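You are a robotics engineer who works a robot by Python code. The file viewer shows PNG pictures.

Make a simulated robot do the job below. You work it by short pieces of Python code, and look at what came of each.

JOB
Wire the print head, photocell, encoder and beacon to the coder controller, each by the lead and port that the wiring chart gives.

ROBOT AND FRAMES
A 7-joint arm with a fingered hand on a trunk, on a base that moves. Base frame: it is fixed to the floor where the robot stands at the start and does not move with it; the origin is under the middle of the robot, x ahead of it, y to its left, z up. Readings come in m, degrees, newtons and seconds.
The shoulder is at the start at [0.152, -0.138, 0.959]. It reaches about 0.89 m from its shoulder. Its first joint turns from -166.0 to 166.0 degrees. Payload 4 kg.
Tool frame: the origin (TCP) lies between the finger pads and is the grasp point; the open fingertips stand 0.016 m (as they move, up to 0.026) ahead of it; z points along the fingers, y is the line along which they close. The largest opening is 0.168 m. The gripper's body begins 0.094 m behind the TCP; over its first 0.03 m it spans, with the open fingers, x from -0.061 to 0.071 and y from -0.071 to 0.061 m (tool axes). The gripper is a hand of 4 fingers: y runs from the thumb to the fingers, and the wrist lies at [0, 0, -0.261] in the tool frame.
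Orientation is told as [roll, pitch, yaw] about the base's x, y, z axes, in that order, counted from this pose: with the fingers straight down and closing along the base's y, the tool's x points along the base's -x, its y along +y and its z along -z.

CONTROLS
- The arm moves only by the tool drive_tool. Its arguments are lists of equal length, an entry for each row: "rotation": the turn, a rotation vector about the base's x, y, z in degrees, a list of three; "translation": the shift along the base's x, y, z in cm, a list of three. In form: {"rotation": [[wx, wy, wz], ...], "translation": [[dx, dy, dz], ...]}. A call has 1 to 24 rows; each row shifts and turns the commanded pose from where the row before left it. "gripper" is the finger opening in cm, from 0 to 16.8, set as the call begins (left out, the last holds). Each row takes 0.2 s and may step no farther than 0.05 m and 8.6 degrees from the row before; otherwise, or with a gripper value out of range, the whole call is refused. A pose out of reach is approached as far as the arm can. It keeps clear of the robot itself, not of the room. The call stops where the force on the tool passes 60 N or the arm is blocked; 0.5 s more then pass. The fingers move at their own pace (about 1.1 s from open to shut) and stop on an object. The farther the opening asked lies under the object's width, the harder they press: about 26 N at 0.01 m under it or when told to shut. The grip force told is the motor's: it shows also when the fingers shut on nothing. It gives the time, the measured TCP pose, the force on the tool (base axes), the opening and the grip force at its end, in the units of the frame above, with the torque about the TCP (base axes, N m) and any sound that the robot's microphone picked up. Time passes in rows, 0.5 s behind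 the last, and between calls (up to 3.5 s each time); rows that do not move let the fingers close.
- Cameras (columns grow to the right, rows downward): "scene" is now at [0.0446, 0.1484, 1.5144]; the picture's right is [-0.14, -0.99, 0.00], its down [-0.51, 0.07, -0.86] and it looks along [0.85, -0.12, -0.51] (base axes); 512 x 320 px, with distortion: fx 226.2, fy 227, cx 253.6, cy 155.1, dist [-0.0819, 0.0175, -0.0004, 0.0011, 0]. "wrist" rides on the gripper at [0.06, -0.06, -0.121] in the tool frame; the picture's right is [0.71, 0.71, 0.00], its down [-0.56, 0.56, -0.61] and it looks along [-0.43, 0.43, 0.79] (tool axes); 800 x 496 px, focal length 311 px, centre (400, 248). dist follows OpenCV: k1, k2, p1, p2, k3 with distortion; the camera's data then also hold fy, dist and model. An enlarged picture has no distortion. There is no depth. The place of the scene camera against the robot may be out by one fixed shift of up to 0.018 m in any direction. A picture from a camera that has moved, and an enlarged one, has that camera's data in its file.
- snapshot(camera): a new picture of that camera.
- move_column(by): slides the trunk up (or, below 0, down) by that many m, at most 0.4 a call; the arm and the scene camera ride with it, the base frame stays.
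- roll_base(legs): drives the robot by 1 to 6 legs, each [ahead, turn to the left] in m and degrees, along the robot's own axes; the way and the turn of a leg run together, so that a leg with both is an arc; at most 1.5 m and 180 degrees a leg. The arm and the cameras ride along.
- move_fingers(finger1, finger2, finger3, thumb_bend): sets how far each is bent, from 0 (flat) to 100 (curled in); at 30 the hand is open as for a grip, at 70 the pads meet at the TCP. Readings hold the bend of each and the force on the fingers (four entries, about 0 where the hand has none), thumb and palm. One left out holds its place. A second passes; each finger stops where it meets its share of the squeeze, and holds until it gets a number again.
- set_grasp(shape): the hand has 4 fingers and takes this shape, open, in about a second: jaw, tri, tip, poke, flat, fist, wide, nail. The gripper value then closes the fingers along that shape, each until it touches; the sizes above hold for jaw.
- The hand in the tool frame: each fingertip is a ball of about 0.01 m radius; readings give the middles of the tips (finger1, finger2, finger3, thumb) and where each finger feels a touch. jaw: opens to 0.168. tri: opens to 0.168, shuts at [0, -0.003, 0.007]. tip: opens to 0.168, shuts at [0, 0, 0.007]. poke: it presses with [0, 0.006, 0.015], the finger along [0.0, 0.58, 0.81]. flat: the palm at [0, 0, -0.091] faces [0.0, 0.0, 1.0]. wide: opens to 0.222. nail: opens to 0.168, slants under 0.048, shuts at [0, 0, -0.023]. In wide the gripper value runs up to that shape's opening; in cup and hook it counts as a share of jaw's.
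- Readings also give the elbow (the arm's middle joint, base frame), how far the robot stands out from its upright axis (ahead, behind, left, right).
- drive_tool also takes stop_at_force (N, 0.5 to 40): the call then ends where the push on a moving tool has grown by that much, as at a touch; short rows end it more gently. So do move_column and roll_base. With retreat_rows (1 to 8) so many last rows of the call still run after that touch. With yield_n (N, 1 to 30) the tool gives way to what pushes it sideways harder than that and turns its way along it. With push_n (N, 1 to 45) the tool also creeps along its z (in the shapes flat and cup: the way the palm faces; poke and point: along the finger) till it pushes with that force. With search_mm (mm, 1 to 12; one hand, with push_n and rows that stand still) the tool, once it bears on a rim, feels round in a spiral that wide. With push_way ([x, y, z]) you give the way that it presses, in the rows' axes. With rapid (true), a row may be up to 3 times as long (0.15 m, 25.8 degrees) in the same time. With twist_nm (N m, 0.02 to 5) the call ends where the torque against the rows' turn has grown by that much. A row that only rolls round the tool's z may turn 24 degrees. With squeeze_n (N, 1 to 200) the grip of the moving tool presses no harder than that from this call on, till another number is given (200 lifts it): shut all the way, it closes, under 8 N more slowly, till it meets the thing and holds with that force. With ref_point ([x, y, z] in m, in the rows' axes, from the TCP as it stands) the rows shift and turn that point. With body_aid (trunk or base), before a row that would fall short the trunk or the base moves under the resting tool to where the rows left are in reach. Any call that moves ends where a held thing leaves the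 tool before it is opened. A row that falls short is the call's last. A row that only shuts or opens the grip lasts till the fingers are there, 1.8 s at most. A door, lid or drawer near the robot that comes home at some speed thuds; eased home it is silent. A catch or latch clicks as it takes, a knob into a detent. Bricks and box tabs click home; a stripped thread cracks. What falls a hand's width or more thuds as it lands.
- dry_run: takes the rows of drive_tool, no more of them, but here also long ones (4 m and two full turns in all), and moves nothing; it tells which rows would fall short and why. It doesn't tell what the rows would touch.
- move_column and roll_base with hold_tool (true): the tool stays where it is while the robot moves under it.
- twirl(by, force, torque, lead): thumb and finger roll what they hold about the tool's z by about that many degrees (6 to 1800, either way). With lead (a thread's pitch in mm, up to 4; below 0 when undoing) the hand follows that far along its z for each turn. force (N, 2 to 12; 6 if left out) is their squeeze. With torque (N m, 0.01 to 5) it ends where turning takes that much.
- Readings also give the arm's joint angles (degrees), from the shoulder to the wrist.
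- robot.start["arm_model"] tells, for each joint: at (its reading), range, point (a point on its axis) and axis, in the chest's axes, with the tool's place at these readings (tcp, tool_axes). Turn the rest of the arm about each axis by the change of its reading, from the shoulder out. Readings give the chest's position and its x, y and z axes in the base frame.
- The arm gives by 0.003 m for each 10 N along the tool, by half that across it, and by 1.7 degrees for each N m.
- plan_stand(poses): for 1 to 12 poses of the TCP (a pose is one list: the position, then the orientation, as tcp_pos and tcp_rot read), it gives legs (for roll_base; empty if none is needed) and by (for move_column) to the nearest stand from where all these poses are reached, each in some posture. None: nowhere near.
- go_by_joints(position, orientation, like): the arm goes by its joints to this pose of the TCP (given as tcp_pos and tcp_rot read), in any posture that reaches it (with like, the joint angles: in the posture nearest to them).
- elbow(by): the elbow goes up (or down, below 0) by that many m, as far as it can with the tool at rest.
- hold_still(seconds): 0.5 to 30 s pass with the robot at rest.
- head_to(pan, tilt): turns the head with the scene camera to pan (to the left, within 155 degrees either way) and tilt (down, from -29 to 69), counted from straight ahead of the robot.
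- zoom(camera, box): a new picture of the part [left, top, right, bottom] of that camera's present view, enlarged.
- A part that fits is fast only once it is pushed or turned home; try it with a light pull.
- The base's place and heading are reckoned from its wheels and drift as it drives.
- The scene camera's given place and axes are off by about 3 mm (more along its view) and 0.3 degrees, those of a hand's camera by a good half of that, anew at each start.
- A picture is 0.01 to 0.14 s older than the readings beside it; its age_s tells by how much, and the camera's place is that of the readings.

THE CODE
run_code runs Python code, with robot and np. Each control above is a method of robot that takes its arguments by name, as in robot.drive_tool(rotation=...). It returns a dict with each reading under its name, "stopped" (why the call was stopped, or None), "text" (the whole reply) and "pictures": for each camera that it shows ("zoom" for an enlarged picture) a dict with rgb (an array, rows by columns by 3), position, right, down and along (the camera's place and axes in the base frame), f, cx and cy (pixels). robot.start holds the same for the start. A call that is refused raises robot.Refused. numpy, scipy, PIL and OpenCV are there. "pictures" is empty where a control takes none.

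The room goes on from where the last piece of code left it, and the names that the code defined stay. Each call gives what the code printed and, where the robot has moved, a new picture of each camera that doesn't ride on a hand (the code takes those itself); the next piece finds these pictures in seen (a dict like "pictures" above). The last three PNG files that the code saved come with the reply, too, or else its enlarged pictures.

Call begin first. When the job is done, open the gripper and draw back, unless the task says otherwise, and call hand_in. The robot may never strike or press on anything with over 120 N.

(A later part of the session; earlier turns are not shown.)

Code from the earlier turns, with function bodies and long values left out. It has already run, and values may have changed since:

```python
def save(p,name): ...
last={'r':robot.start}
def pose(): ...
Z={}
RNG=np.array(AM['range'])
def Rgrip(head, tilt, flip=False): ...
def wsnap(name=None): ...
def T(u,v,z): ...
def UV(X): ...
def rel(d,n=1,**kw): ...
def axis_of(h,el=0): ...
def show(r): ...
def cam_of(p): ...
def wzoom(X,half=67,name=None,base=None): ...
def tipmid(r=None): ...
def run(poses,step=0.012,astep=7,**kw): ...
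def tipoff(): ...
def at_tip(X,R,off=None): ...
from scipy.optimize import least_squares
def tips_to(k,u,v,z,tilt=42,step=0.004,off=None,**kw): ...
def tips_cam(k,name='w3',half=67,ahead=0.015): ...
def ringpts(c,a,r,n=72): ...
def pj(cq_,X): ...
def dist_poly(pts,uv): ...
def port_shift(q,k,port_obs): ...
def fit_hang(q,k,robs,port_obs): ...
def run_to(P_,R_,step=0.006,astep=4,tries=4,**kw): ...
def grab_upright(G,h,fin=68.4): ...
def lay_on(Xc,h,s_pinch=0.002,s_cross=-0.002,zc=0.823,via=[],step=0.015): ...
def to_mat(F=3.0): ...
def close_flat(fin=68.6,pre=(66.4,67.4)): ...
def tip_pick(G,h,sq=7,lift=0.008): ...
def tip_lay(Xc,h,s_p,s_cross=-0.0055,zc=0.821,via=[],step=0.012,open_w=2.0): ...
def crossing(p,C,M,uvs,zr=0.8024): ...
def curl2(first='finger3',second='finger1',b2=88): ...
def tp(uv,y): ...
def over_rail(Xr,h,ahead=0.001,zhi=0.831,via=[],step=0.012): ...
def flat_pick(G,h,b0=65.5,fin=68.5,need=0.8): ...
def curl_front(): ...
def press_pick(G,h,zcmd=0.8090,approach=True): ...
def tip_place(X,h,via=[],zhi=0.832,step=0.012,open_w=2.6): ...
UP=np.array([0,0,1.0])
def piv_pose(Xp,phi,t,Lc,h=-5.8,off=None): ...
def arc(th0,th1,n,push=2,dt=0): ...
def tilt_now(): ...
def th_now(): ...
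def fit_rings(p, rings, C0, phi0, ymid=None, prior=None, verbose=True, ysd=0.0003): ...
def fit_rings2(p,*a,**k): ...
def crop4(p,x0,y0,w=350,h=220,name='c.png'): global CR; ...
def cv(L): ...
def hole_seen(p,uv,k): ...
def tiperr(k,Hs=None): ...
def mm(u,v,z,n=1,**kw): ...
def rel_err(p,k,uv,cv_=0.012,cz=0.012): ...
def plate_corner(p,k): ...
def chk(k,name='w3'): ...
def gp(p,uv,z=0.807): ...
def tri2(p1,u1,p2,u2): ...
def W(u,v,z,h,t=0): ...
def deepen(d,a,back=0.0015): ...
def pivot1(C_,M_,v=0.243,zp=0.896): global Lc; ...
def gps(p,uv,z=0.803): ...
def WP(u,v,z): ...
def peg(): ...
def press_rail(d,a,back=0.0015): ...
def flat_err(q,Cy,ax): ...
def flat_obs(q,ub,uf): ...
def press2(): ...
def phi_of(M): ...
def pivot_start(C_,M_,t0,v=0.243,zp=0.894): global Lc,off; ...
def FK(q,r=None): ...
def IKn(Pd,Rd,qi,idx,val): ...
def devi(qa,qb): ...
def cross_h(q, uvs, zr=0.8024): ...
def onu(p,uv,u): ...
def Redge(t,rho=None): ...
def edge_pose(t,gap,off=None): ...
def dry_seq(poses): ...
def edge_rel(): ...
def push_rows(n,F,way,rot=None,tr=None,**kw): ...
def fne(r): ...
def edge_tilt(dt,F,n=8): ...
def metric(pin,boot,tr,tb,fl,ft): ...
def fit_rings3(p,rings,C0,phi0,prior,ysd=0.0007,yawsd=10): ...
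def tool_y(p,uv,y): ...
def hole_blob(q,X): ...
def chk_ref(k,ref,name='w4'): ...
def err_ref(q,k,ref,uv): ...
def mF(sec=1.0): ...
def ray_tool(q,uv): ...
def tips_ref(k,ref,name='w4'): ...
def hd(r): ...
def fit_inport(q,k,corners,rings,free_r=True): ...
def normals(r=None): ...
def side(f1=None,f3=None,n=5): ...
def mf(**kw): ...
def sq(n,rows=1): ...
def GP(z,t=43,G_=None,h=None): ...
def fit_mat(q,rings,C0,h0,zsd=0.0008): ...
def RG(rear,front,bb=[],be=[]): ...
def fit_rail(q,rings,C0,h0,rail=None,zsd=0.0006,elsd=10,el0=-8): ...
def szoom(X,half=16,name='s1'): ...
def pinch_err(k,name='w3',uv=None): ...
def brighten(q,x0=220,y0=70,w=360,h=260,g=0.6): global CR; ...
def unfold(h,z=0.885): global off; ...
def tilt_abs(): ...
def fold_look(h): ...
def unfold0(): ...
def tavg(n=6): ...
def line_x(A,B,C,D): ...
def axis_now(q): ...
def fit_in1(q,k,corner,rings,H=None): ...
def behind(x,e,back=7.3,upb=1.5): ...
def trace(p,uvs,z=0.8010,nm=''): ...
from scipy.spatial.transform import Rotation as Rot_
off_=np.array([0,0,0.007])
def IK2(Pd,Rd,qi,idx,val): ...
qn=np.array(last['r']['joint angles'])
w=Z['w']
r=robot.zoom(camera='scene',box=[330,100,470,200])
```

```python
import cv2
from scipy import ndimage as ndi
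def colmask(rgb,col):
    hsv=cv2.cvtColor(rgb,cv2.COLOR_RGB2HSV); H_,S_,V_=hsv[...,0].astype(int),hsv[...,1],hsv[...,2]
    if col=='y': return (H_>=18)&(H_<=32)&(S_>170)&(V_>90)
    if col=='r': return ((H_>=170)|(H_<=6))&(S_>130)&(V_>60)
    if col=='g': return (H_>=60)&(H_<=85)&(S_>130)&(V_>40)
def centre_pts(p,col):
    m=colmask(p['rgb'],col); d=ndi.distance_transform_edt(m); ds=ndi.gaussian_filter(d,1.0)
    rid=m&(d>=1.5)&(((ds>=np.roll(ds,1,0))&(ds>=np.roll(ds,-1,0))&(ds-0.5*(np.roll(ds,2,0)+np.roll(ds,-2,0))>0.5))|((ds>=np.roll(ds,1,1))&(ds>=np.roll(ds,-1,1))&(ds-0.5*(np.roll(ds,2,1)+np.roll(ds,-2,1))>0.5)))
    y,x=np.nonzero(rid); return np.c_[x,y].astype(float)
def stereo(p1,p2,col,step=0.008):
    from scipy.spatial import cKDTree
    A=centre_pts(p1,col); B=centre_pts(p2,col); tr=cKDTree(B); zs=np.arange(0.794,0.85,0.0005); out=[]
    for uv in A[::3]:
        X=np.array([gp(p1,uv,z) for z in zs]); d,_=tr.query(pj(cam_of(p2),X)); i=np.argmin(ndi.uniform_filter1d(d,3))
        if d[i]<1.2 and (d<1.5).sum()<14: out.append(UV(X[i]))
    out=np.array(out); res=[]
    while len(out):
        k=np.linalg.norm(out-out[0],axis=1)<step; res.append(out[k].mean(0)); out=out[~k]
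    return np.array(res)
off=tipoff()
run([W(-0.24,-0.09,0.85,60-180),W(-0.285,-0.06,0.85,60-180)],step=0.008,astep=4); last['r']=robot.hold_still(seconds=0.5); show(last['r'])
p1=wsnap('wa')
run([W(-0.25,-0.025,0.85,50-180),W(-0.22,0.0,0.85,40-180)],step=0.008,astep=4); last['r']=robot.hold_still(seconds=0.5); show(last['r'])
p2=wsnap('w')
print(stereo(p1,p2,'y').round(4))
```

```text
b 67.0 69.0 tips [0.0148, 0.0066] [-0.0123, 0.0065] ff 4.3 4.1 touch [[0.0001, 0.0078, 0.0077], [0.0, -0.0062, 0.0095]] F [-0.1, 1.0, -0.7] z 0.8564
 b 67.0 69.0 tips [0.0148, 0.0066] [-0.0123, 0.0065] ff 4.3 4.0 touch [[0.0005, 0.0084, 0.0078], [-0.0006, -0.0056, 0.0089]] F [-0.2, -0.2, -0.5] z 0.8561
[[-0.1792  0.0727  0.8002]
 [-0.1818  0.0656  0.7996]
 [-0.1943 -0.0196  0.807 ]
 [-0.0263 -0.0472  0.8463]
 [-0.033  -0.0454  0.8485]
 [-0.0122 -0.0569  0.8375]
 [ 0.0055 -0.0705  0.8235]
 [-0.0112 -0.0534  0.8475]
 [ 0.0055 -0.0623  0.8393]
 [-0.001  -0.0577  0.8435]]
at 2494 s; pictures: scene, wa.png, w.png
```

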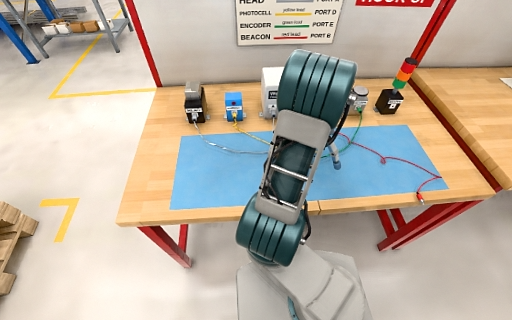

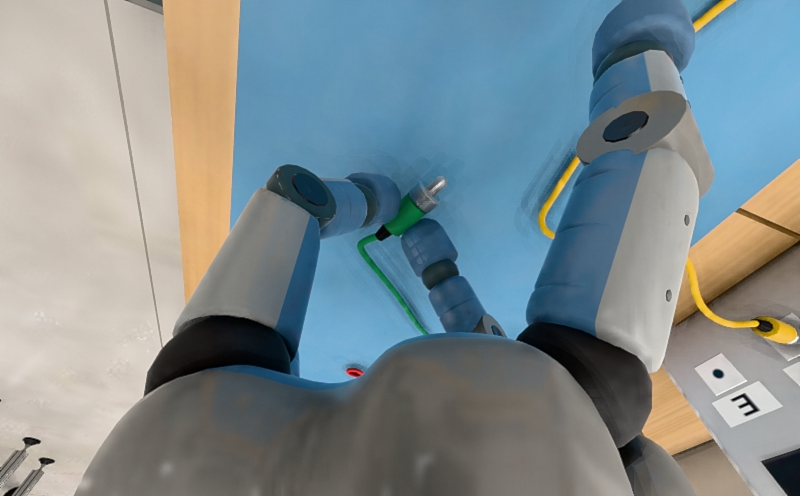

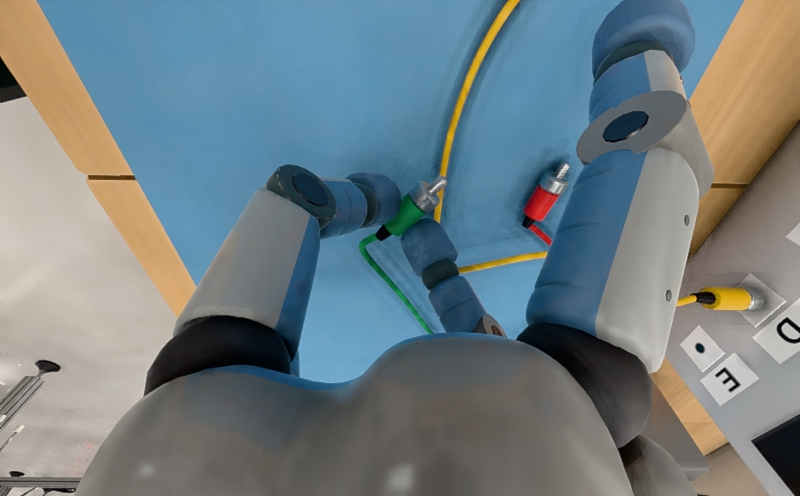

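```python
run([W(-0.22,0.0,0.856,40-180),W(-0.21,0.0,0.856,0-180)],step=0.008,astep=4); last['r']=robot.hold_still(seconds=0.5); show(last['r'])
p1=wsnap('wa')
print(stereo(p1,p2,'y').round(4))
run([W(-0.22,0.0,0.856,35-180)],step=0.008,astep=4); show(last['r'])
```

```text
b 67.0 69.0 tips [0.0148, 0.0066] [-0.0123, 0.0065] ff 4.2 4.0 touch [[0.0, 0.0087, 0.0076], [0.0001, -0.0053, 0.0072]] F [-0.1, -0.5, 0.3] z 0.8611
[[-0.176   0.0813  0.8043]
 [-0.1796  0.0739  0.804 ]
 [-0.1825  0.0661  0.8028]
 [-0.1852  0.0577  0.803 ]
 [-0.1875  0.0484  0.8022]
 [-0.1895  0.039   0.8019]
 [-0.1909  0.0317  0.8018]
 [-0.1921  0.0225  0.8024]
 [-0.1928  0.0141  0.8035]
 [-0.1931  0.0081  0.805 ]
 [-0.1305 -0.0309  0.833 ]
 [-0.1939 -0.0059  0.8067]
 [-0.1805 -0.0419  0.837 ]]
 b 67.0 69.0 tips [0.0148, 0.0066] [-0.0123, 0.0065] ff 4.0 4.0 touch [[-0.0005, 0.0078, 0.0091], [-0.0003, -0.0048, 0.008]] F [-0.5, -0.4, -0.1] z 0.864
at 2500 s; pictures: scene, wa.png
```

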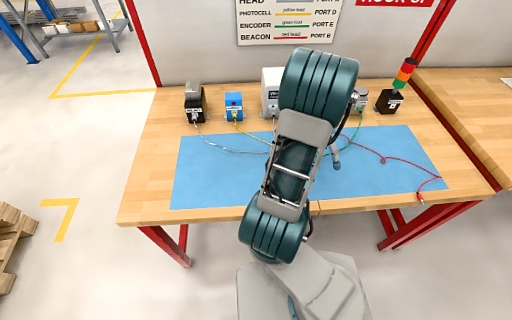

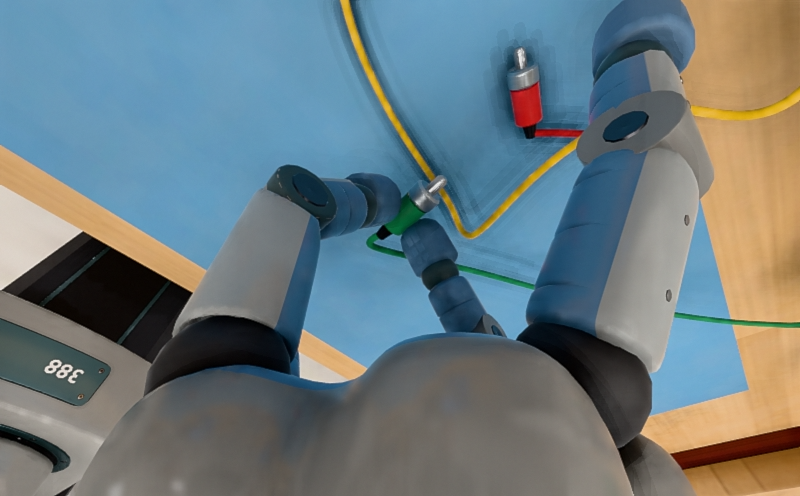

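```python
run([W(-0.24,-0.02,0.85,50-180),W(-0.30,-0.09,0.845,70-180),W(-0.34,-0.17,0.84,75-180),W(-0.33,-0.21,0.84,60-180),W(-0.27,-0.21,0.85,35-180)],step=0.01,astep=5); last['r']=robot.hold_still(seconds=0.5); show(last['r'])
p1=wsnap('wa')
run([W(-0.215,-0.205,0.856,15-180)],step=0.008,astep=4); last['r']=robot.hold_still(seconds=0.5); show(last['r'])
p2=wsnap('w'); print(last['r']['joint angles'])
print(stereo(p1,p2,'r').round(4))
```

```text
b 67.0 69.0 tips [0.0148, 0.0066] [-0.0123, 0.0065] ff 3.8 3.9 touch [[-0.0001, 0.0084, 0.0086], [0.0001, -0.0051, 0.009]] F [-0.2, 0.4, -0.5] z 0.8563
 b 68.0 69.0 tips [0.0148, 0.0066] [-0.0123, 0.0065] ff 4.0 4.2 touch [[0.0003, 0.007, 0.0095], [0.001, -0.0049, 0.0087]] F [0.6, 0.1, -0.2] z 0.8621
[-15.7, 64.2, 33.5, 87.0, 0.3, 60.0, 21.5]
[[-0.1614 -0.1896  0.7955]
 [-0.1581 -0.2152  0.7989]
 [-0.1612 -0.2231  0.7992]
 [-0.1645 -0.2306  0.7994]
 [-0.1684 -0.2394  0.7989]
 [-0.173  -0.2479  0.7991]
 [-0.1777 -0.2561  0.7993]
 [-0.1821 -0.2648  0.798 ]
 [-0.1865 -0.2711  0.7992]
 [-0.192  -0.2798  0.7975]
 [-0.1956 -0.2865  0.7965]
 [-0.2053 -0.2946  0.7985]
 [-0.2257 -0.2563  0.8445]
 [ 0.055  -0.5916  0.8225]
 [ 0.0311 -0.5435  0.839 ]
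 [ 0.0383 -0.5597  0.8345]
 [ 0.0254 -0.5333  0.8435]
 [ 0.0245 -0.5424  0.8495]
 [ 0.0365 -0.5692  0.842 ]
 [ 0.0281 -0.5518  0.8475]]
at 2511 s; pictures: scene, wa.png, w.png
```

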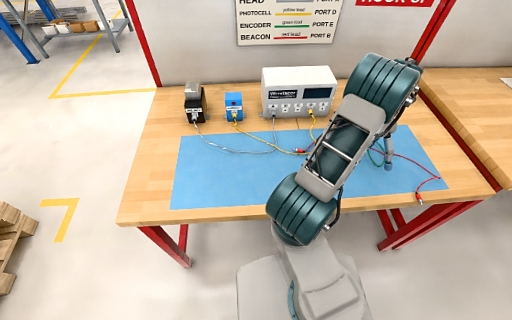

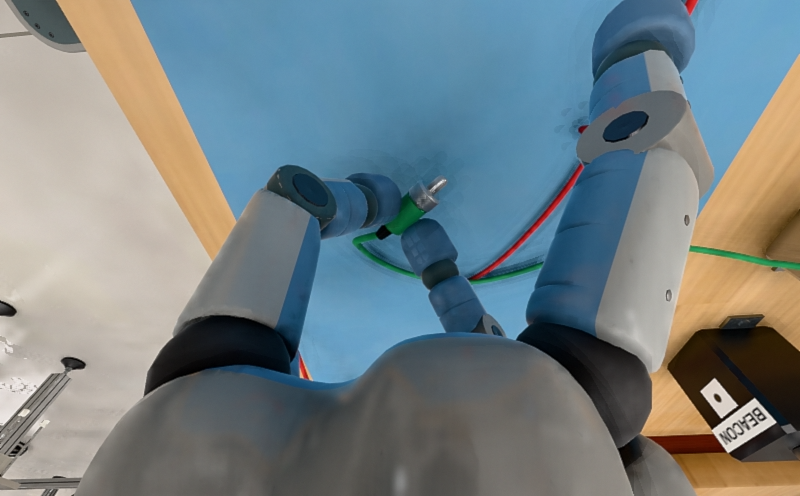

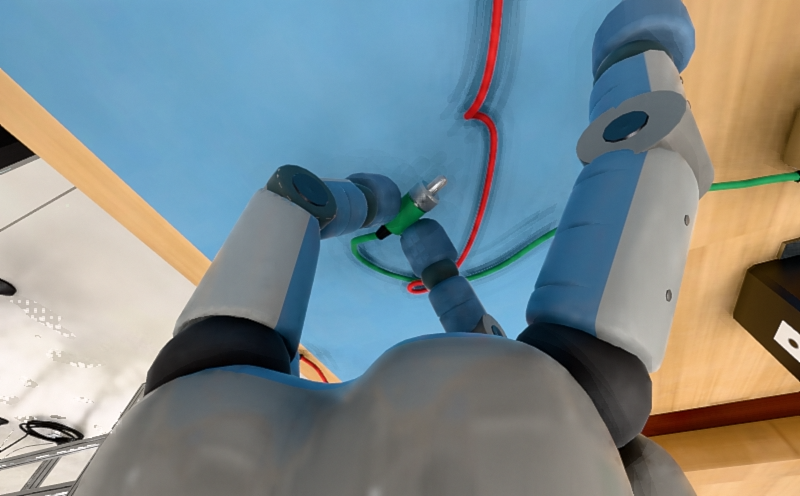

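```python
PR=[UV(gp(p2,uv,0.8024))[:2].round(4).tolist() for uv in [(494,135),(492,165),(486,195),(477,225),(466,250)]]; print(PR)
hh=7-180
run([W(-0.19,-0.21,0.835,hh),W(-0.165,-0.21,0.824,hh),W(-0.16,-0.215,0.822,hh),W(-0.178,-0.24,0.822,hh),W(-0.166,-0.225,0.821,hh),W(-0.170,-0.232,0.8195,hh)],step=0.008,astep=4); last['r']=robot.hold_still(seconds=0.5); show(last['r'])
w=wsnap('w')
q=wzoom(tipmid()-np.array([0,0,0.005]),110,'w2')
```

```text
[[-0.155, -0.2033], [-0.1606, -0.2211], [-0.1693, -0.2402], [-0.1812, -0.2613], [-0.1949, -0.2803]]
 b 68.0 69.0 tips [0.0148, 0.0066] [-0.0123, 0.0065] ff 3.9 4.2 touch [[0.0005, 0.0081, 0.0083], [-0.0004, -0.0042, 0.0084]] F [0.8, 1.2, 0.3] z 0.829
at 2516 s; pictures: scene, w.png, w2.png
```

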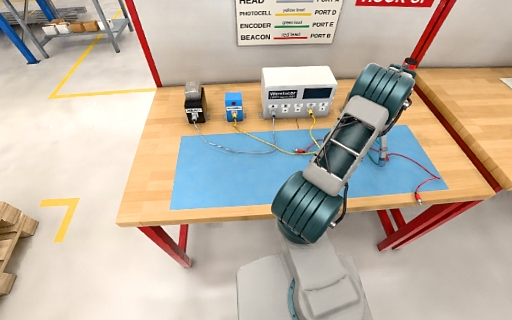

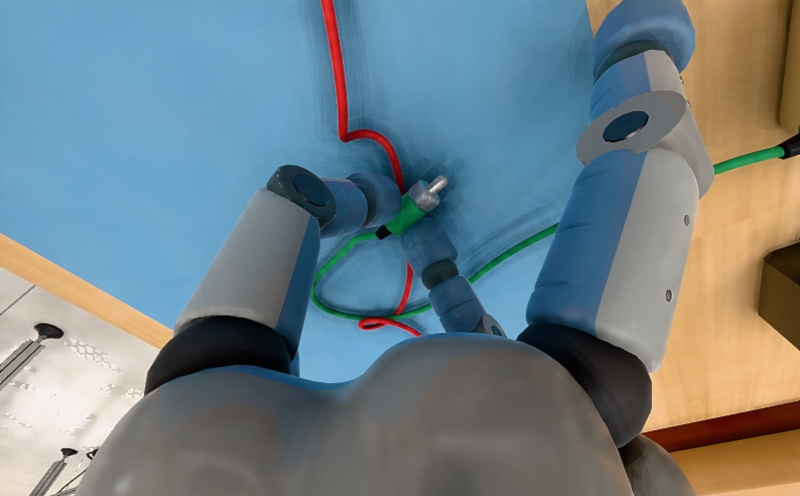

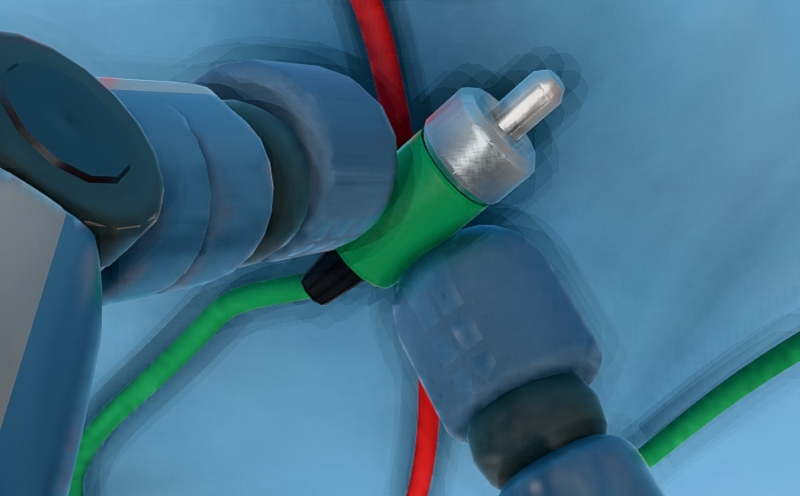

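```python
q=Z['w2']
rings=RG([(338,252),(352,272),(370,284),(390,287)],[(423,135),(432,158),(452,182),(474,199),(488,204)],[],[(302,280),(308,294),(322,304)])
Ct,Mt=fit_rings3(q,rings,[0.002,0,0.009],180,-0.002)
P_,R_=q['tcp']; Cw=P_+R_@Ct; aw=R_@Mt[:,0]; print(UV(Cw),'head',np.degrees(np.arctan2(aw[1],aw[0])),'el',np.degrees(np.arcsin(aw[2])))
crossing(q,Ct,Mt,[(396,120),(428,420)])
```

```text
rms 1.8 [ 2.2 -2.   0.1  0.2] C [0.0006 0.0028 0.0147] pitch 173.7 yaw 1.4 pinch s -1.5 off -8.0 pin [0.0274 0.0035 0.0177]
[-0.16955394 -0.23210225  0.81304347] head 5.314815719582115 el -6.127635613223062
crossing at s=-0.4 mm, angle 52
at 2516 s; pictures: none, as the robot has not moved
```

```python
rel(axis_of(7)*0.0045,2)
r=rel([0,0,-0.009],9,stop_at_force=0.9); show(r); print(tipmid())
q=wzoom(tipmid()-np.array([0,0,0.003]),110,'w2')
```

```text
t 2516.2 pos [0.727, -0.3708, 0.8273] rot [0.0, 0.1, -173.1] F [1.0, 0.2, -0.9] M [-0.01, 0.0, 0.0] w 0.0085 gf 4.1 stop None
t 2518.2 pos [0.7256, -0.3715, 0.8225] rot [-0.1, 0.1, -173.1] F [0.3, 0.5, 1.6] M [0.02, 0.0, 0.01] w 0.0087 gf 4.1 stop stopped in row 7: the force on the tool changed by as much as was asked; the commanded pose now lies on the row's line, as far along as the tool got
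 b 68.0 69.0 tips [0.0162, 0.0059] [-0.0123, 0.0065] ff 4.5 4.6 touch [[-0.0003, 0.0081, 0.0091], [-0.0001, -0.005, 0.0083]] F [0.3, 0.5, 1.6] z 0.8225
[ 0.72574444 -0.37343584  0.81629644]
at 2519 s; pictures: scene, w2.png
```

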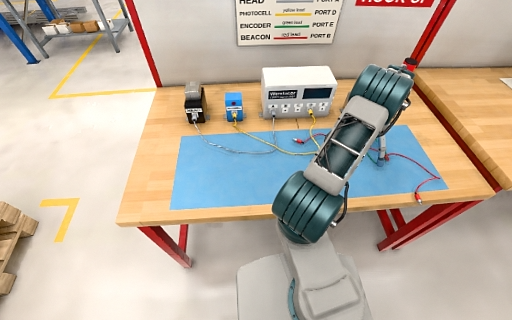

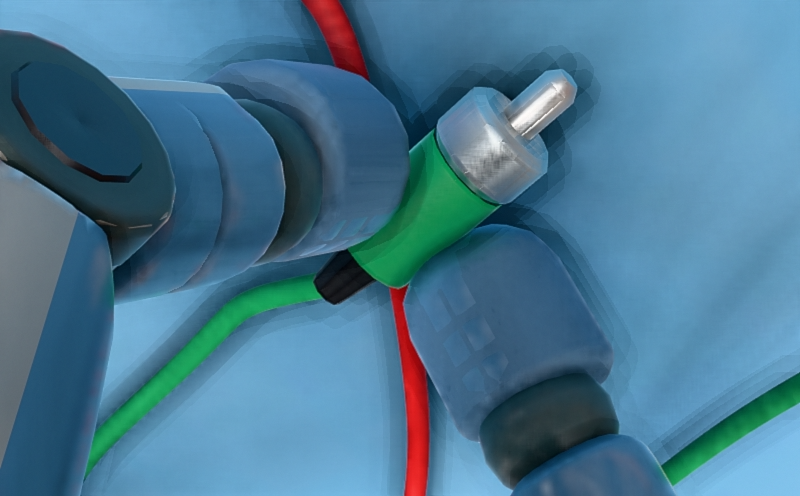

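```python
mf(finger2=66,thumb_bend=66.7)
q=wzoom(tipmid()-np.array([0,0,0.003]),110,'w1')
mf(finger2=65,thumb_bend=65.7)
mf(finger2=63.5,thumb_bend=64)
last['r']=robot.hold_still(seconds=1.0)
q=wzoom(tipmid()-np.array([0,0,0.003]),110,'w2')
```

```text
[20.0, 66.0, 20.0, 66.0] [-0.0002, 0.0166, 0.0073] [-0.0005, -0.0183, 0.007] [0.0, 0.0, 0.1, 0.0, 0.0, 0.1] None F [0.3, -0.3, -0.1]
[20.0, 65.0, 20.0, 65.0] [-0.001, 0.0207, 0.0068] [-0.0004, -0.0201, 0.0069] [0.1, 0.0, 0.0, 0.0, 0.1, 0.1] None F [-0.5, -0.5, -0.3]
[20.0, 64.0, 20.0, 64.0] [-0.0003, 0.0231, 0.0071] [-0.0001, -0.0226, 0.0063] [0.1, 0.1, 0.0, 0.1, 0.0, 0.0] None F [0.4, 0.2, 0.5]
at 2523 s; pictures: scene, w1.png, w2.png
```

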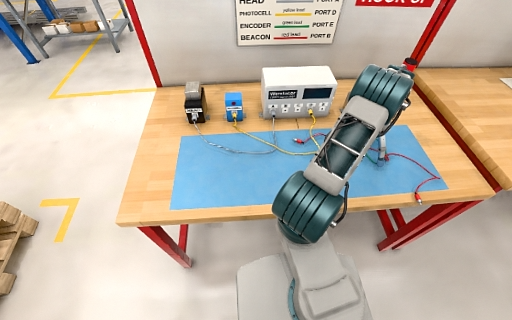

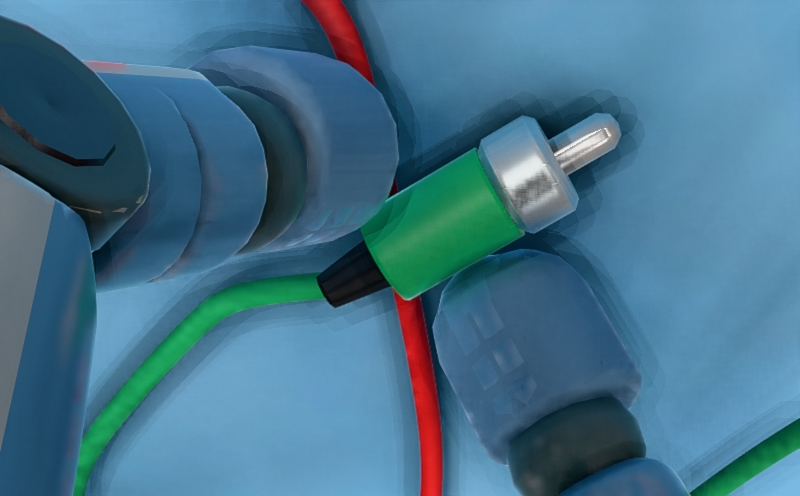

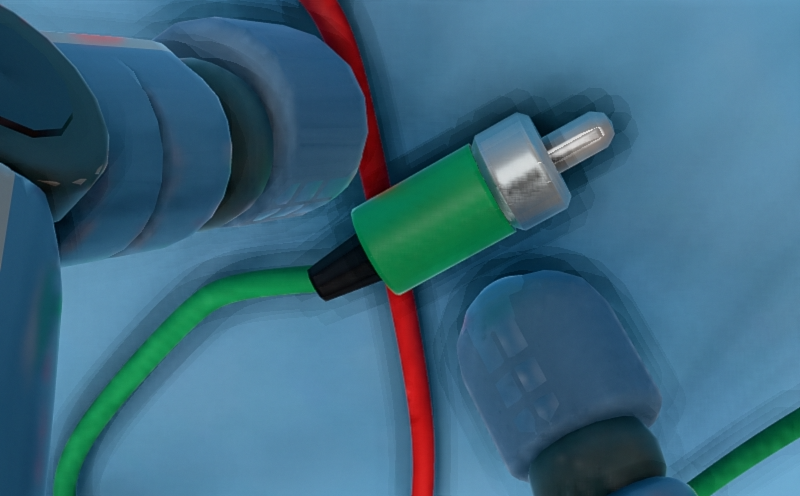

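```python
q=Z['w2']
Xc,hp,el=fit_rail(q,RG([(352,213),(358,240),(374,268),(396,292)],[(472,147),(483,178),(499,207),(515,230)],[],[(309,272),(314,287),(326,299)]),UV_ if False else T(-0.16,-0.233,0.81),-12,rail=[(375,170),(408,330)])
print(UV(Xc))
rel([0,0,0.03],4)
off=np.array([0,0,0.007])
run([W(-0.2,-0.23,0.885,-173),W(-0.215,-0.23,0.89,-120),W(-0.215,-0.23,0.89,-50),W(-0.21,-0.23,0.885,5)],step=0.015,astep=8)
print(last['r']['tcp_rot'],last['r']['joint angles'])
mf(finger2=57,thumb_bend=57); sq(200); side(f1=100,f3=0)
mf(finger2=62,thumb_bend=62)
G=Xc.copy(); hg=hp+18
dry_seq([GP(0.86,20),GP(0.84,42),GP(0.812,42)])
```

```text
rms 1.3 [ 0.7289 -0.3768  0.8079] head -7.0 el -2.3
tips s -3.4 lat 2.1 up 6.4
rail crosses at s -8.5 angle 68, axis z there 0.8082
[-0.16324136 -0.23417817  0.80788745]
t 2524.7 pos [0.7265, -0.3714, 0.8529] rot [-0.1, 0.1, -173.1] F [-0.1, 0.3, 1.5] M [-0.02, 0.05, 0.02] w 0.0947 gf 0.0 stop None
[0.1, -0.1, 5.0] [-3.2, 51.3, 29.2, 88.1, -0.2, 62.8, -147.6]
[20.0, 62.0, 20.0, 62.0] [0.0007, 0.0276, 0.0065] [-0.0002, -0.0267, 0.0073] [0.0, 0.1, 0.0, 0.0, 0.0, 0.0] None F [0.2, -0.3, -0.6]
[100.0, 56.0, 0.0, 57.0] [[-0.023, 0.0001, -0.0521], [0.0, 0.0385, 0.0067], [-0.1289, -0.0001, -0.0164], [-0.0009, -0.0386, 0.0068]] [0.1, 0.1, 0.0, 0.0, 0.0, 0.0] None
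[100.0, 62.0, 0.0, 62.0] [-0.0004, 0.0265, 0.0076] [0.0, -0.0272, 0.0073] [0.0, 0.0, 0.1, 0.0, 0.0, 0.1] None F [0.2, -1.3, 0.1]
every row is in reach
fingertips at the last pose, as now bent (base frame): [[0.707, -0.382, 0.87], [0.724, -0.351, 0.811], [0.807, -0.362, 0.914], [0.734, -0.404, 0.811]]
at 2540 s; pictures: scene
```

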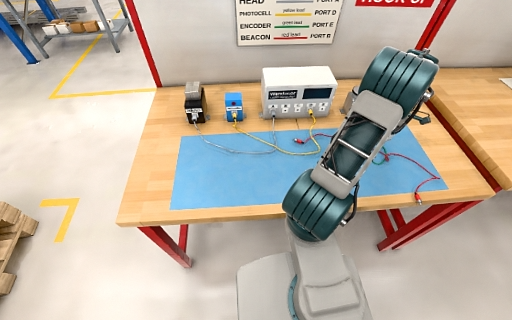

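```python
G=Xc-0.006*axis_of(hp)
run([GP(0.875,15),GP(0.85,42),GP(0.835,42)],step=0.012,astep=5); last['r']=robot.hold_still(seconds=0.5); show(last['r']); print(last['r']['joint angles'])
Z['w0']=q
q=wzoom(Xc,67,'w2')
```

```text
b 62.0 62.0 tips [0.0265, 0.0076] [-0.0272, 0.0073] ff 0.1 0.0 touch [] F [-0.1, 0.1, 0.0] z 0.8385
[5.9, 67.9, 39.1, 103.8, -48.2, 26.7, -153.0]
at 2543 s; pictures: scene, w2.png
```

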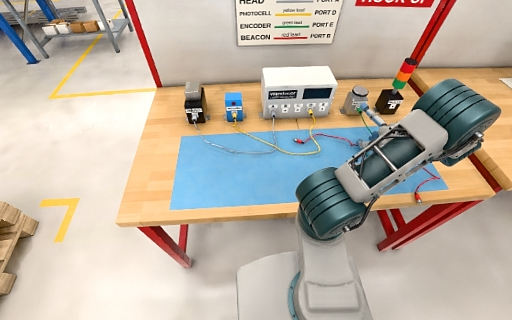

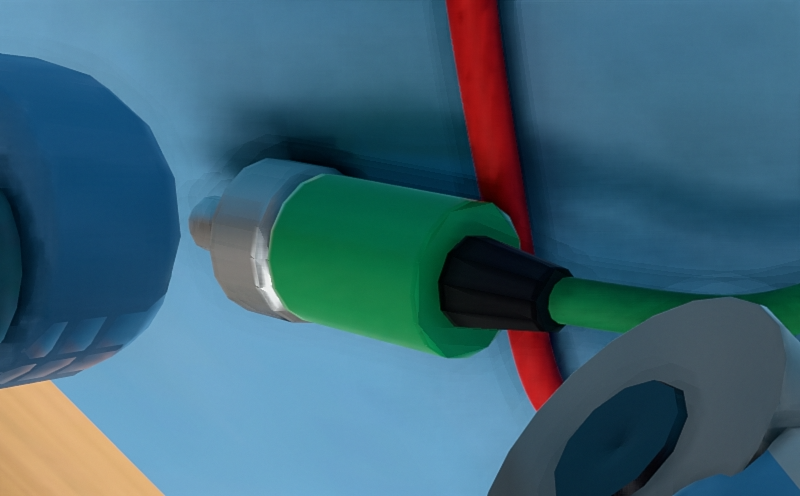

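```python
def fit_multi(obs,C0,h0):
    tt=np.linspace(0,2*np.pi,73)
    def res(x):
        C=x[:3]*1e-3; a=axis_of(x[3],x[4]); b=np.cross(UP,a); b/=np.linalg.norm(b); cc=np.cross(a,b); out=[]
        for q,rings in obs:
            c=cam_of(q)
            for s,rad,uvs in rings:
                uv=pj(c,C+a*s+rad*(np.outer(np.cos(tt),b)+np.outer(np.sin(tt),cc)))
                for g in uvs:
                    g=np.array(g,float); A,B=uv[:-1],uv[1:]; t=np.clip(((g-A)*(B-A)).sum(1)/((B-A)**2).sum(1),0,1)
                    out.append(np.linalg.norm(A+(B-A)*t[:,None]-g,axis=1).min()/2)
        return np.array(out)
    o=least_squares(res,np.r_[np.array(C0)*1e3,h0,-5]); print('rms %.1f'%(2*np.sqrt(np.mean(o.fun**2))),(o.x[:3]*1e-3).round(4),o.x[3:].round(1)); return o.x[:3]*1e-3,o.x[3],o.x[4]
q=Z['w2']
r1_=RG([(450,213),(428,245),(417,290),(424,335),(450,358),(485,345),(490,203),(512,222)],[(325,175),(292,195),(273,230),(272,275),(290,310)],[(470,237),(447,255),(440,290),(450,322)],[(568,270),(550,276),(536,300),(545,328)])
r0_=RG([(352,213),(358,240),(374,268),(396,292)],[(472,147),(483,178),(499,207),(515,230)],[],[(309,272),(314,287),(326,299)])
fit_multi([(q,r1_)],Xc,hp)
fit_multi([(q,r1_),(Z['w0'],r0_)],Xc,hp)
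X1,h1,e1=fit_rail(q,r1_,Xc,hp,rail=[(490,140),(535,370)])
```

```text
rms 1.8 [ 0.7331 -0.3713  0.8082] [-8.6 -7. ]
rms 3.6 [ 0.7295 -0.3739  0.8106] [-7.8 -7.7]
rms 1.8 [ 0.7322 -0.3719  0.8088] head -8.2 el -7.1
tips s -9.9 lat -6.5 up 24.0
rail crosses at s -9.5 angle 71, axis z there 0.8100
at 2543 s; pictures: none, as the robot has not moved
```

```python
Xc,hp=X1,h1; hg=12
G=Xc+0.001*axis_of(hp)
run([GP(0.822,42),GP(0.8158,42)],step=0.004,astep=3); show(last['r']); print(tipmid()-G)
sq(3)
mf(finger2=64.5,thumb_bend=64.8)
q=wzoom(Xc,67,'w1')
mf(finger2=66.4,thumb_bend=66.8)
q=wzoom(Xc,67,'w2')
```

```text
b 62.0 62.0 tips [0.0265, 0.0076] [-0.0272, 0.0073] ff 0.0 0.0 touch [] F [-0.3, -0.5, -0.6] z 0.8222
[0.00020231 0.001944   0.00797413]
[100.0, 63.0, 0.0, 64.0] [-0.0003, 0.0231, 0.007] [-0.0004, -0.0222, 0.006] [0.1, 0.0, 0.0, 0.0, 0.0, 0.1] None F [0.8, 0.2, 0.4]
[100.0, 65.0, 0.0, 66.0] [-0.0002, 0.0211, 0.0071] [0.0005, -0.0177, 0.0068] [0.1, 0.1, 0.1, 0.1, 0.1, 0.1] None F [-0.1, 0.9, -0.1]
at 2548 s; pictures: scene, w1.png, w2.png
```

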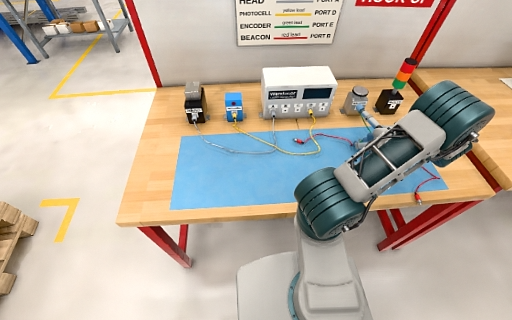

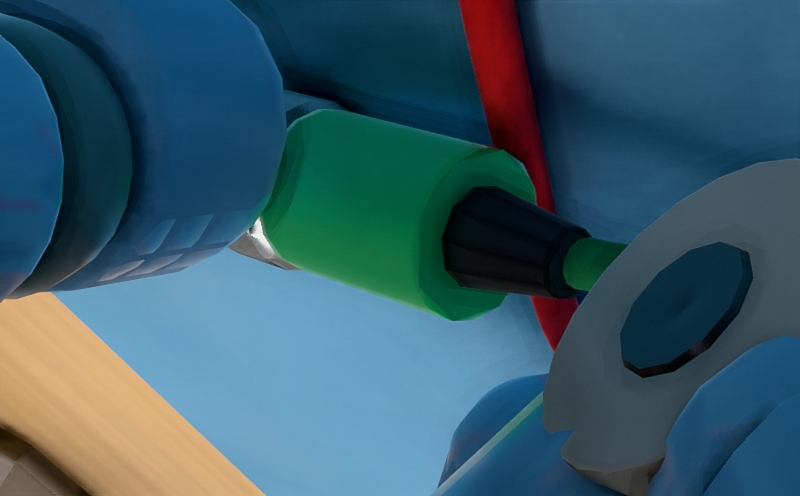

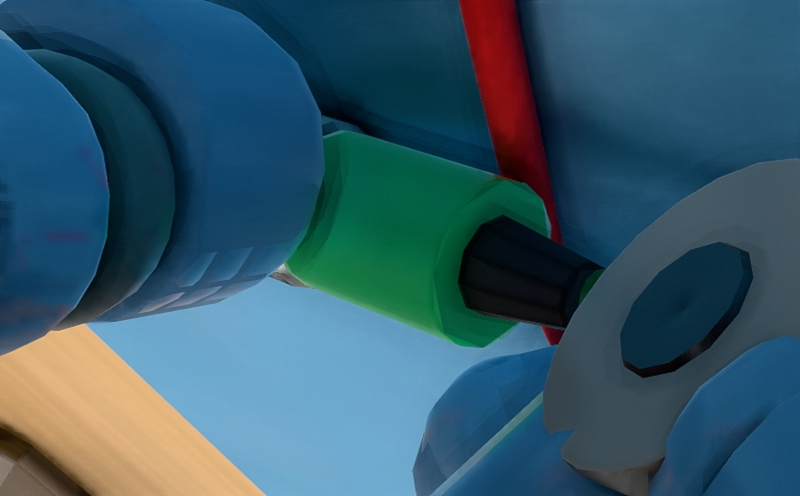

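```python
q=Z['w2']
r1_=RG([(470,192),(445,225),(434,270),(440,320),(462,344),(490,345),(505,178),(535,192),(548,215)],[(345,131),(330,135),(292,270),(303,287)],[(503,216),(475,232),(459,275),(466,308)],[(604,268),(585,266),(565,300),(562,326)])
X1,h1,e1=fit_rail(q,r1_,Xc,hp,rail=[(503,60),(525,160)])
print(tipmid(),pose()[0])
```

```text
rms 2.3 [ 0.7305 -0.3707  0.81  ] head -9.5 el -8.0
tips s -0.2 lat 2.6 up 7.8
rail crosses at s -8.5 angle 71, axis z there 0.8112
[ 0.73231339 -0.36840397  0.81705065] [ 0.7282 -0.371   0.8223]
at 2548 s; pictures: none, as the robot has not moved
```

```python
rel([0,0,-0.002],2); print(tipmid())
mf(finger2=67,thumb_bend=67.3)
mf(finger2=68.5,thumb_bend=68)
q=wzoom(Xc,67,'w2')
```

```text
t 2548.6 pos [0.728, -0.3708, 0.8201] rot [0.0, -42.2, 11.8] F [-0.2, -0.6, 0.1] M [0.04, 0.01, -0.06] w 0.0512 gf 0.2 stop None
[ 0.73256618 -0.36933528  0.81484029]
[100.0, 67.0, 0.0, 67.0] [0.0003, 0.0167, 0.0068] [-0.0002, -0.0164, 0.007] [0.0, 0.1, 0.0, 0.0, 0.0, 0.0] None F [-0.2, -1.1, 0.1]
[100.0, 67.0, 0.0, 68.0] [-0.0002, 0.0158, 0.0069] [0.0, -0.0124, 0.0061] [0.0, 0.6, 0.1, 0.0, 0.6, 0.0] [None, [0.0039, 0.0084, 0.008], None, [0.0028, -0.0044, 0.01]] F [0.8, -0.4, 0.6]
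at 2551 s; pictures: scene, w2.png
```

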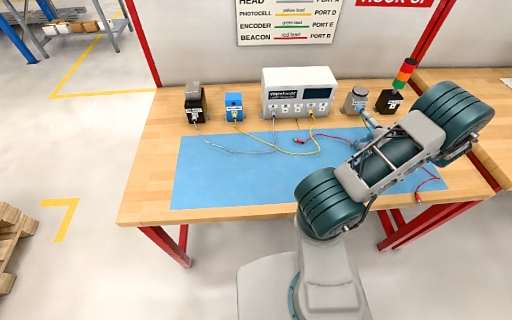

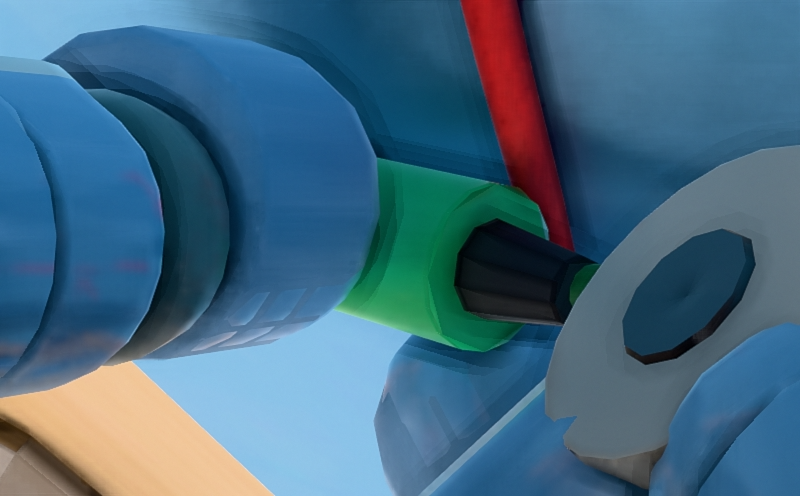

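```python
r=rel(-axis_of(12)*0.0035,4); show(r)
q=wzoom(Xc,67,'w1')
mf(finger2=66.3,thumb_bend=66.8)
q=wzoom(Xc,67,'w2')
```

```text
t 2551.9 pos [0.727, -0.3722, 0.821] rot [0.0, -42.2, 11.8] F [0.5, 0.2, 0.3] M [0.01, 0.04, -0.01] w 0.0505 gf 0.5 stop stopped in row 4: the held thing left the tool; the commanded pose is now the measured one
 b 67.0 68.0 tips [0.0144, 0.007] [-0.0143, 0.0073] ff 0.3 0.4 touch [[0.0042, 0.0057, 0.0097], [0.0005, -0.0056, 0.0109]] F [0.5, 0.2, 0.3] z 0.821
[100.0, 66.0, 0.0, 66.0] [-0.0006, 0.0172, 0.0072] [0.0003, -0.0179, 0.0063] [0.0, 0.0, 0.1, 0.0, 0.0, 0.0] None F [0.4, 0.1, 0.2]
at 2553 s; pictures: scene, w1.png, w2.png
```

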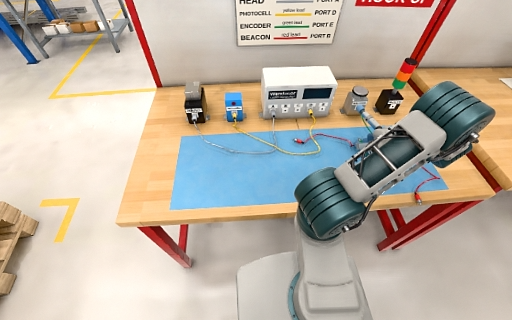

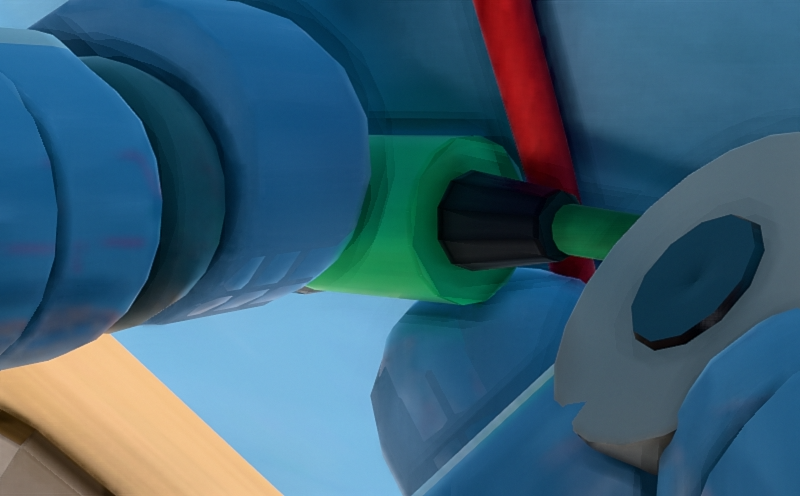

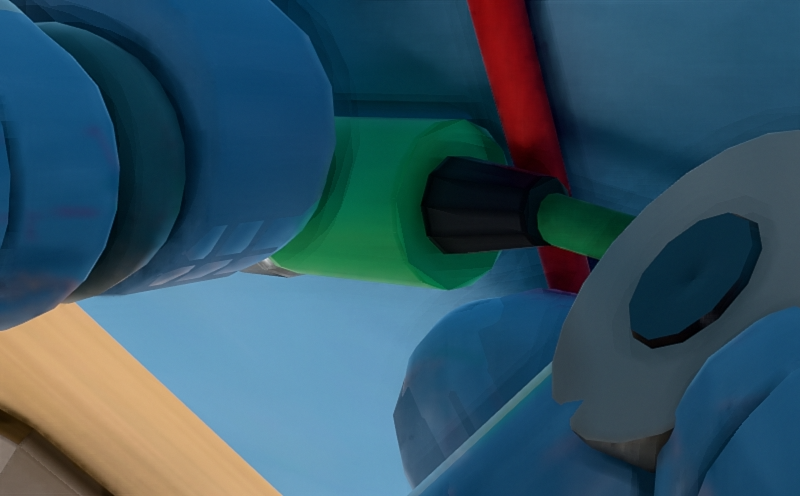

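```python
r=rel(-axis_of(12)*0.003+np.array([0,0,-0.0005]),2)
mf(finger2=68.8,thumb_bend=68.3)
for i in range(3):
    r=rel(axis_of(0)*0.005,3); show(r)
mf(finger2=64,thumb_bend=64)
rel([0,0,0.015],2)
G=tipmid(); hg=10
run([GP(0.835,8)],step=0.01,astep=4); last['r']=robot.hold_still(seconds=0.5); print(UV(tipmid()))
q=wzoom(np.r_[G[:2],0.807],90,'w2'); w=wsnap('w')
```

```text
t 2553.9 pos [0.7246, -0.373, 0.8203] rot [0.0, -42.2, 11.8] F [-0.3, 0.0, 0.9] M [-0.02, 0.0, -0.02] w 0.0514 gf 0.0 stop None
[100.0, 67.0, 0.0, 68.0] [-0.0005, 0.0151, 0.0075] [0.0003, -0.0149, 0.0069] [0.0, 0.3, 0.1, 0.0, 0.3, 0.0] [None, None, None, [0.001, -0.0069, 0.012]] F [-0.1, -0.1, 0.5]
t 2556.2 pos [0.7296, -0.3715, 0.8184] rot [0.2, -42.2, 11.7] F [0.1, 0.3, 1.5] M [0.02, 0.0, -0.02] w 0.0493 gf 0.6 stop None
 b 68.0 67.0 tips [0.0128, 0.0068] [-0.0141, 0.0061] ff 0.9 0.5 touch [[0.0041, 0.0056, 0.0082], [0.0013, -0.0048, 0.0096]] F [0.1, 0.3, 1.5] z 0.8184
t 2557.1 pos [0.735, -0.3719, 0.8191] rot [-0.1, -42.2, 11.7] F [0.2, 0.3, 0.7] M [-0.03, -0.01, -0.01] w 0.0493 gf 0.8 stop None
 b 68.0 67.0 tips [0.0128, 0.0068] [-0.0141, 0.0061] ff 0.7 0.6 touch [[0.0042, 0.0057, 0.0085], [0.0007, -0.0058, 0.0093]] F [0.2, 0.3, 0.7] z 0.8191
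t 2558.4 pos [0.7392, -0.3726, 0.8215] rot [-0.1, -42.2, 11.7] F [0.1, -1.2, 1.4] M [-0.01, 0.0, -0.03] w 0.0499 gf 0.7 stop stopped in row 3: the held thing left the tool; the commanded pose is now the measured one
 b 68.0 68.0 tips [0.0128, 0.0068] [-0.0125, 0.0069] ff 0.4 0.5 touch [[0.0036, 0.0071, 0.0093], [0.0021, -0.0057, 0.0102]] F [0.1, -1.2, 1.4] z 0.8215
[100.0, 66.0, 0.0, 67.0] [0.0002, 0.0178, 0.0079] [0.0001, -0.0165, 0.0068] [0.0, 0.0, 0.0, 0.0, 0.1, 0.0] None F [0.8, 0.5, -0.3]
t 2560.6 pos [0.7381, -0.3728, 0.8359] rot [-0.1, -42.2, 11.7] F [-0.3, 0.3, -0.2] M [0.01, -0.04, 0.03] w 0.052 gf 0.1 stop None
[-0.14994104 -0.22890715  0.83441615]
at 2563 s; pictures: scene, w2.png, w.png
```

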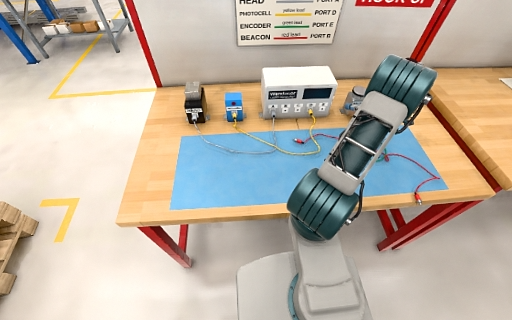

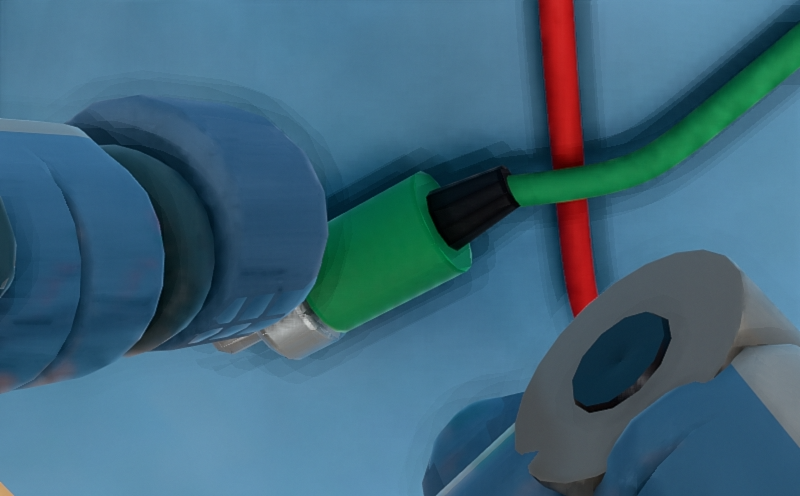

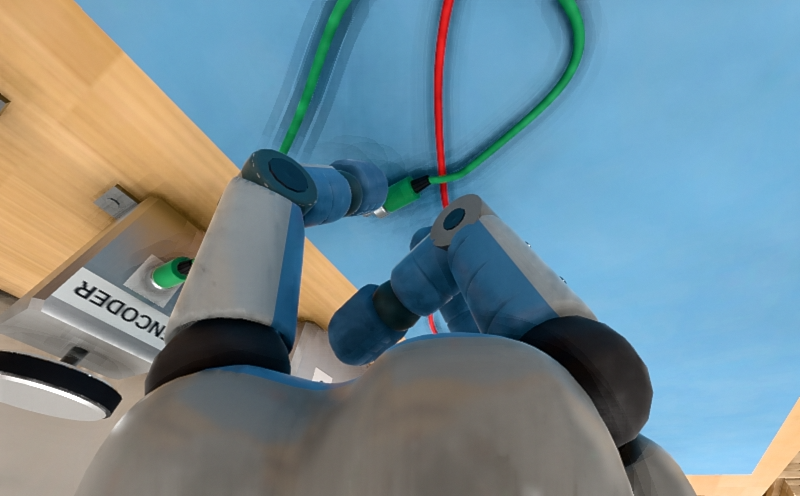

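```python
q=Z['w2']
Xc,hp=fit_mat(q,RG([(420,172),(414,185),(422,220),(442,252),(464,271),(472,255)],[(307,303),(322,322),(342,332)],[(428,195),(437,228),(457,250)],[(500,167),(510,175),(520,200)]),np.r_[G[:2],0.807],10)
A,B=gp(q,(560,60),0.8024),gp(q,(580,280),0.8024); dr=(B-A)/np.linalg.norm(B-A); print('rail head',np.degrees(np.arctan2(dr[1],dr[0])))
hg=hp; G=Xc-0.004*axis_of(hp); lf=np.cross(UP,axis_of(hp))
n=np.cross(dr,UP); print('left ball dist',(G+lf*0.0168-A)@n*1e3,(G+lf*0.0195-A)@n*1e3)
sq(200); mf(finger2=65,thumb_bend=65.3); off=tipoff()
run([GP(0.822,4),GP(0.8155,4)],step=0.004,astep=3); print((tipmid()-G).round(4))
r=rel([0,0,-0.008],8,stop_at_force=1.5); print((tipmid()-G).round(4),tipmid()[2])
q=wzoom(Xc,90,'w2')
```

```text
rms 2.2 [ 0.7475 -0.3692  0.8062] head -0.7 el 1.0
tips at s -4.5 lat -2.0 z 0.8347
rail head 64.73074809782804
left ball dist 14.64230802320215 13.520986441396909
[100.0, 65.0, 0.0, 66.0] [0.0004, 0.0204, 0.0071] [-0.0004, -0.0197, 0.0079] [0.0, 0.0, 0.0, 0.0, 0.1, 0.0] None F [-0.1, -1.0, 0.1]
[0.0017 0.0011 0.01  ]
t 2568.6 pos [0.7442, -0.3695, 0.8177] rot [0.2, -4.0, -0.5] F [0.0, -0.1, 0.2] M [-0.01, 0.03, -0.01] w 0.0516 gf 0.1 stop stopped in row 8: the force on the tool changed by as much as was asked; the commanded pose now lies on the row's line, as far along as the tool got
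[ 0.001  -0.0006  0.0053] 0.8115038065607463
at 2569 s; pictures: scene, w2.png
```

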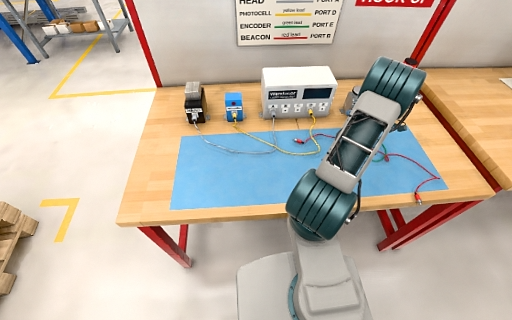

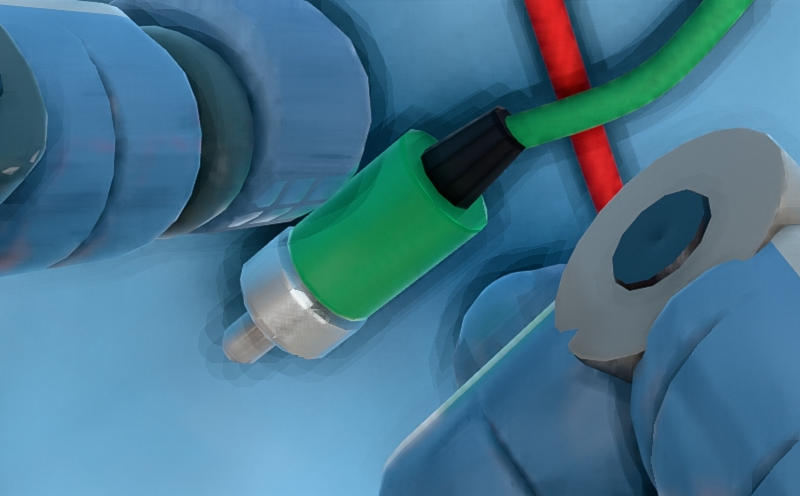

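```python
r=rel([0,0,-0.0012],2); print(tipmid())
sq(8); mf(finger2=72,thumb_bend=68); mf(finger2=72)
r=rel([0,0,0.008],4); show(r); print(tipmid())
q=wzoom(tipmid(),90,'w2')
```

```text
t 2569.4 pos [0.7435, -0.3673, 0.8178] rot [0.3, -4.0, -0.5] F [-1.6, 0.4, 2.9] M [0.06, 0.03, -0.03] w 0.0508 gf 0.9 stop None
[ 0.74383538 -0.36781995  0.81150558]
[100.0, 66.0, 0.0, 69.0] [0.0, 0.0183, 0.007] [-0.0003, -0.0121, 0.0066] [0.0, 1.0, 0.1, 0.0, 3.6, 0.1] [None, [0.0028, 0.0139, 0.0128], None, [0.0046, -0.0102, 0.0156]] F [-0.3, -0.8, 3.0]
[100.0, 67.0, 0.0, 68.0] [-0.0001, 0.0159, 0.0071] [-0.0007, -0.0129, 0.0071] [0.0, 3.4, 0.0, 0.0, 1.7, 0.1] [None, [0.0032, 0.0144, 0.0162], None, [0.0002, -0.0067, 0.0101]] F [-0.4, 0.5, 3.4]
t 2574.0 pos [0.7458, -0.3688, 0.8262] rot [0.2, -4.0, -0.5] F [0.3, -0.6, 0.1] M [0.02, 0.0, -0.02] w 0.0505 gf 0.2 stop None
 b 67.0 68.0 tips [0.0137, 0.0073] [-0.0141, 0.0066] ff 0.1 0.0 touch [] F [0.3, -0.6, 0.1] z 0.8262
[ 0.7462833  -0.36897996  0.81926628]
at 2574 s; pictures: scene, w2.png
```

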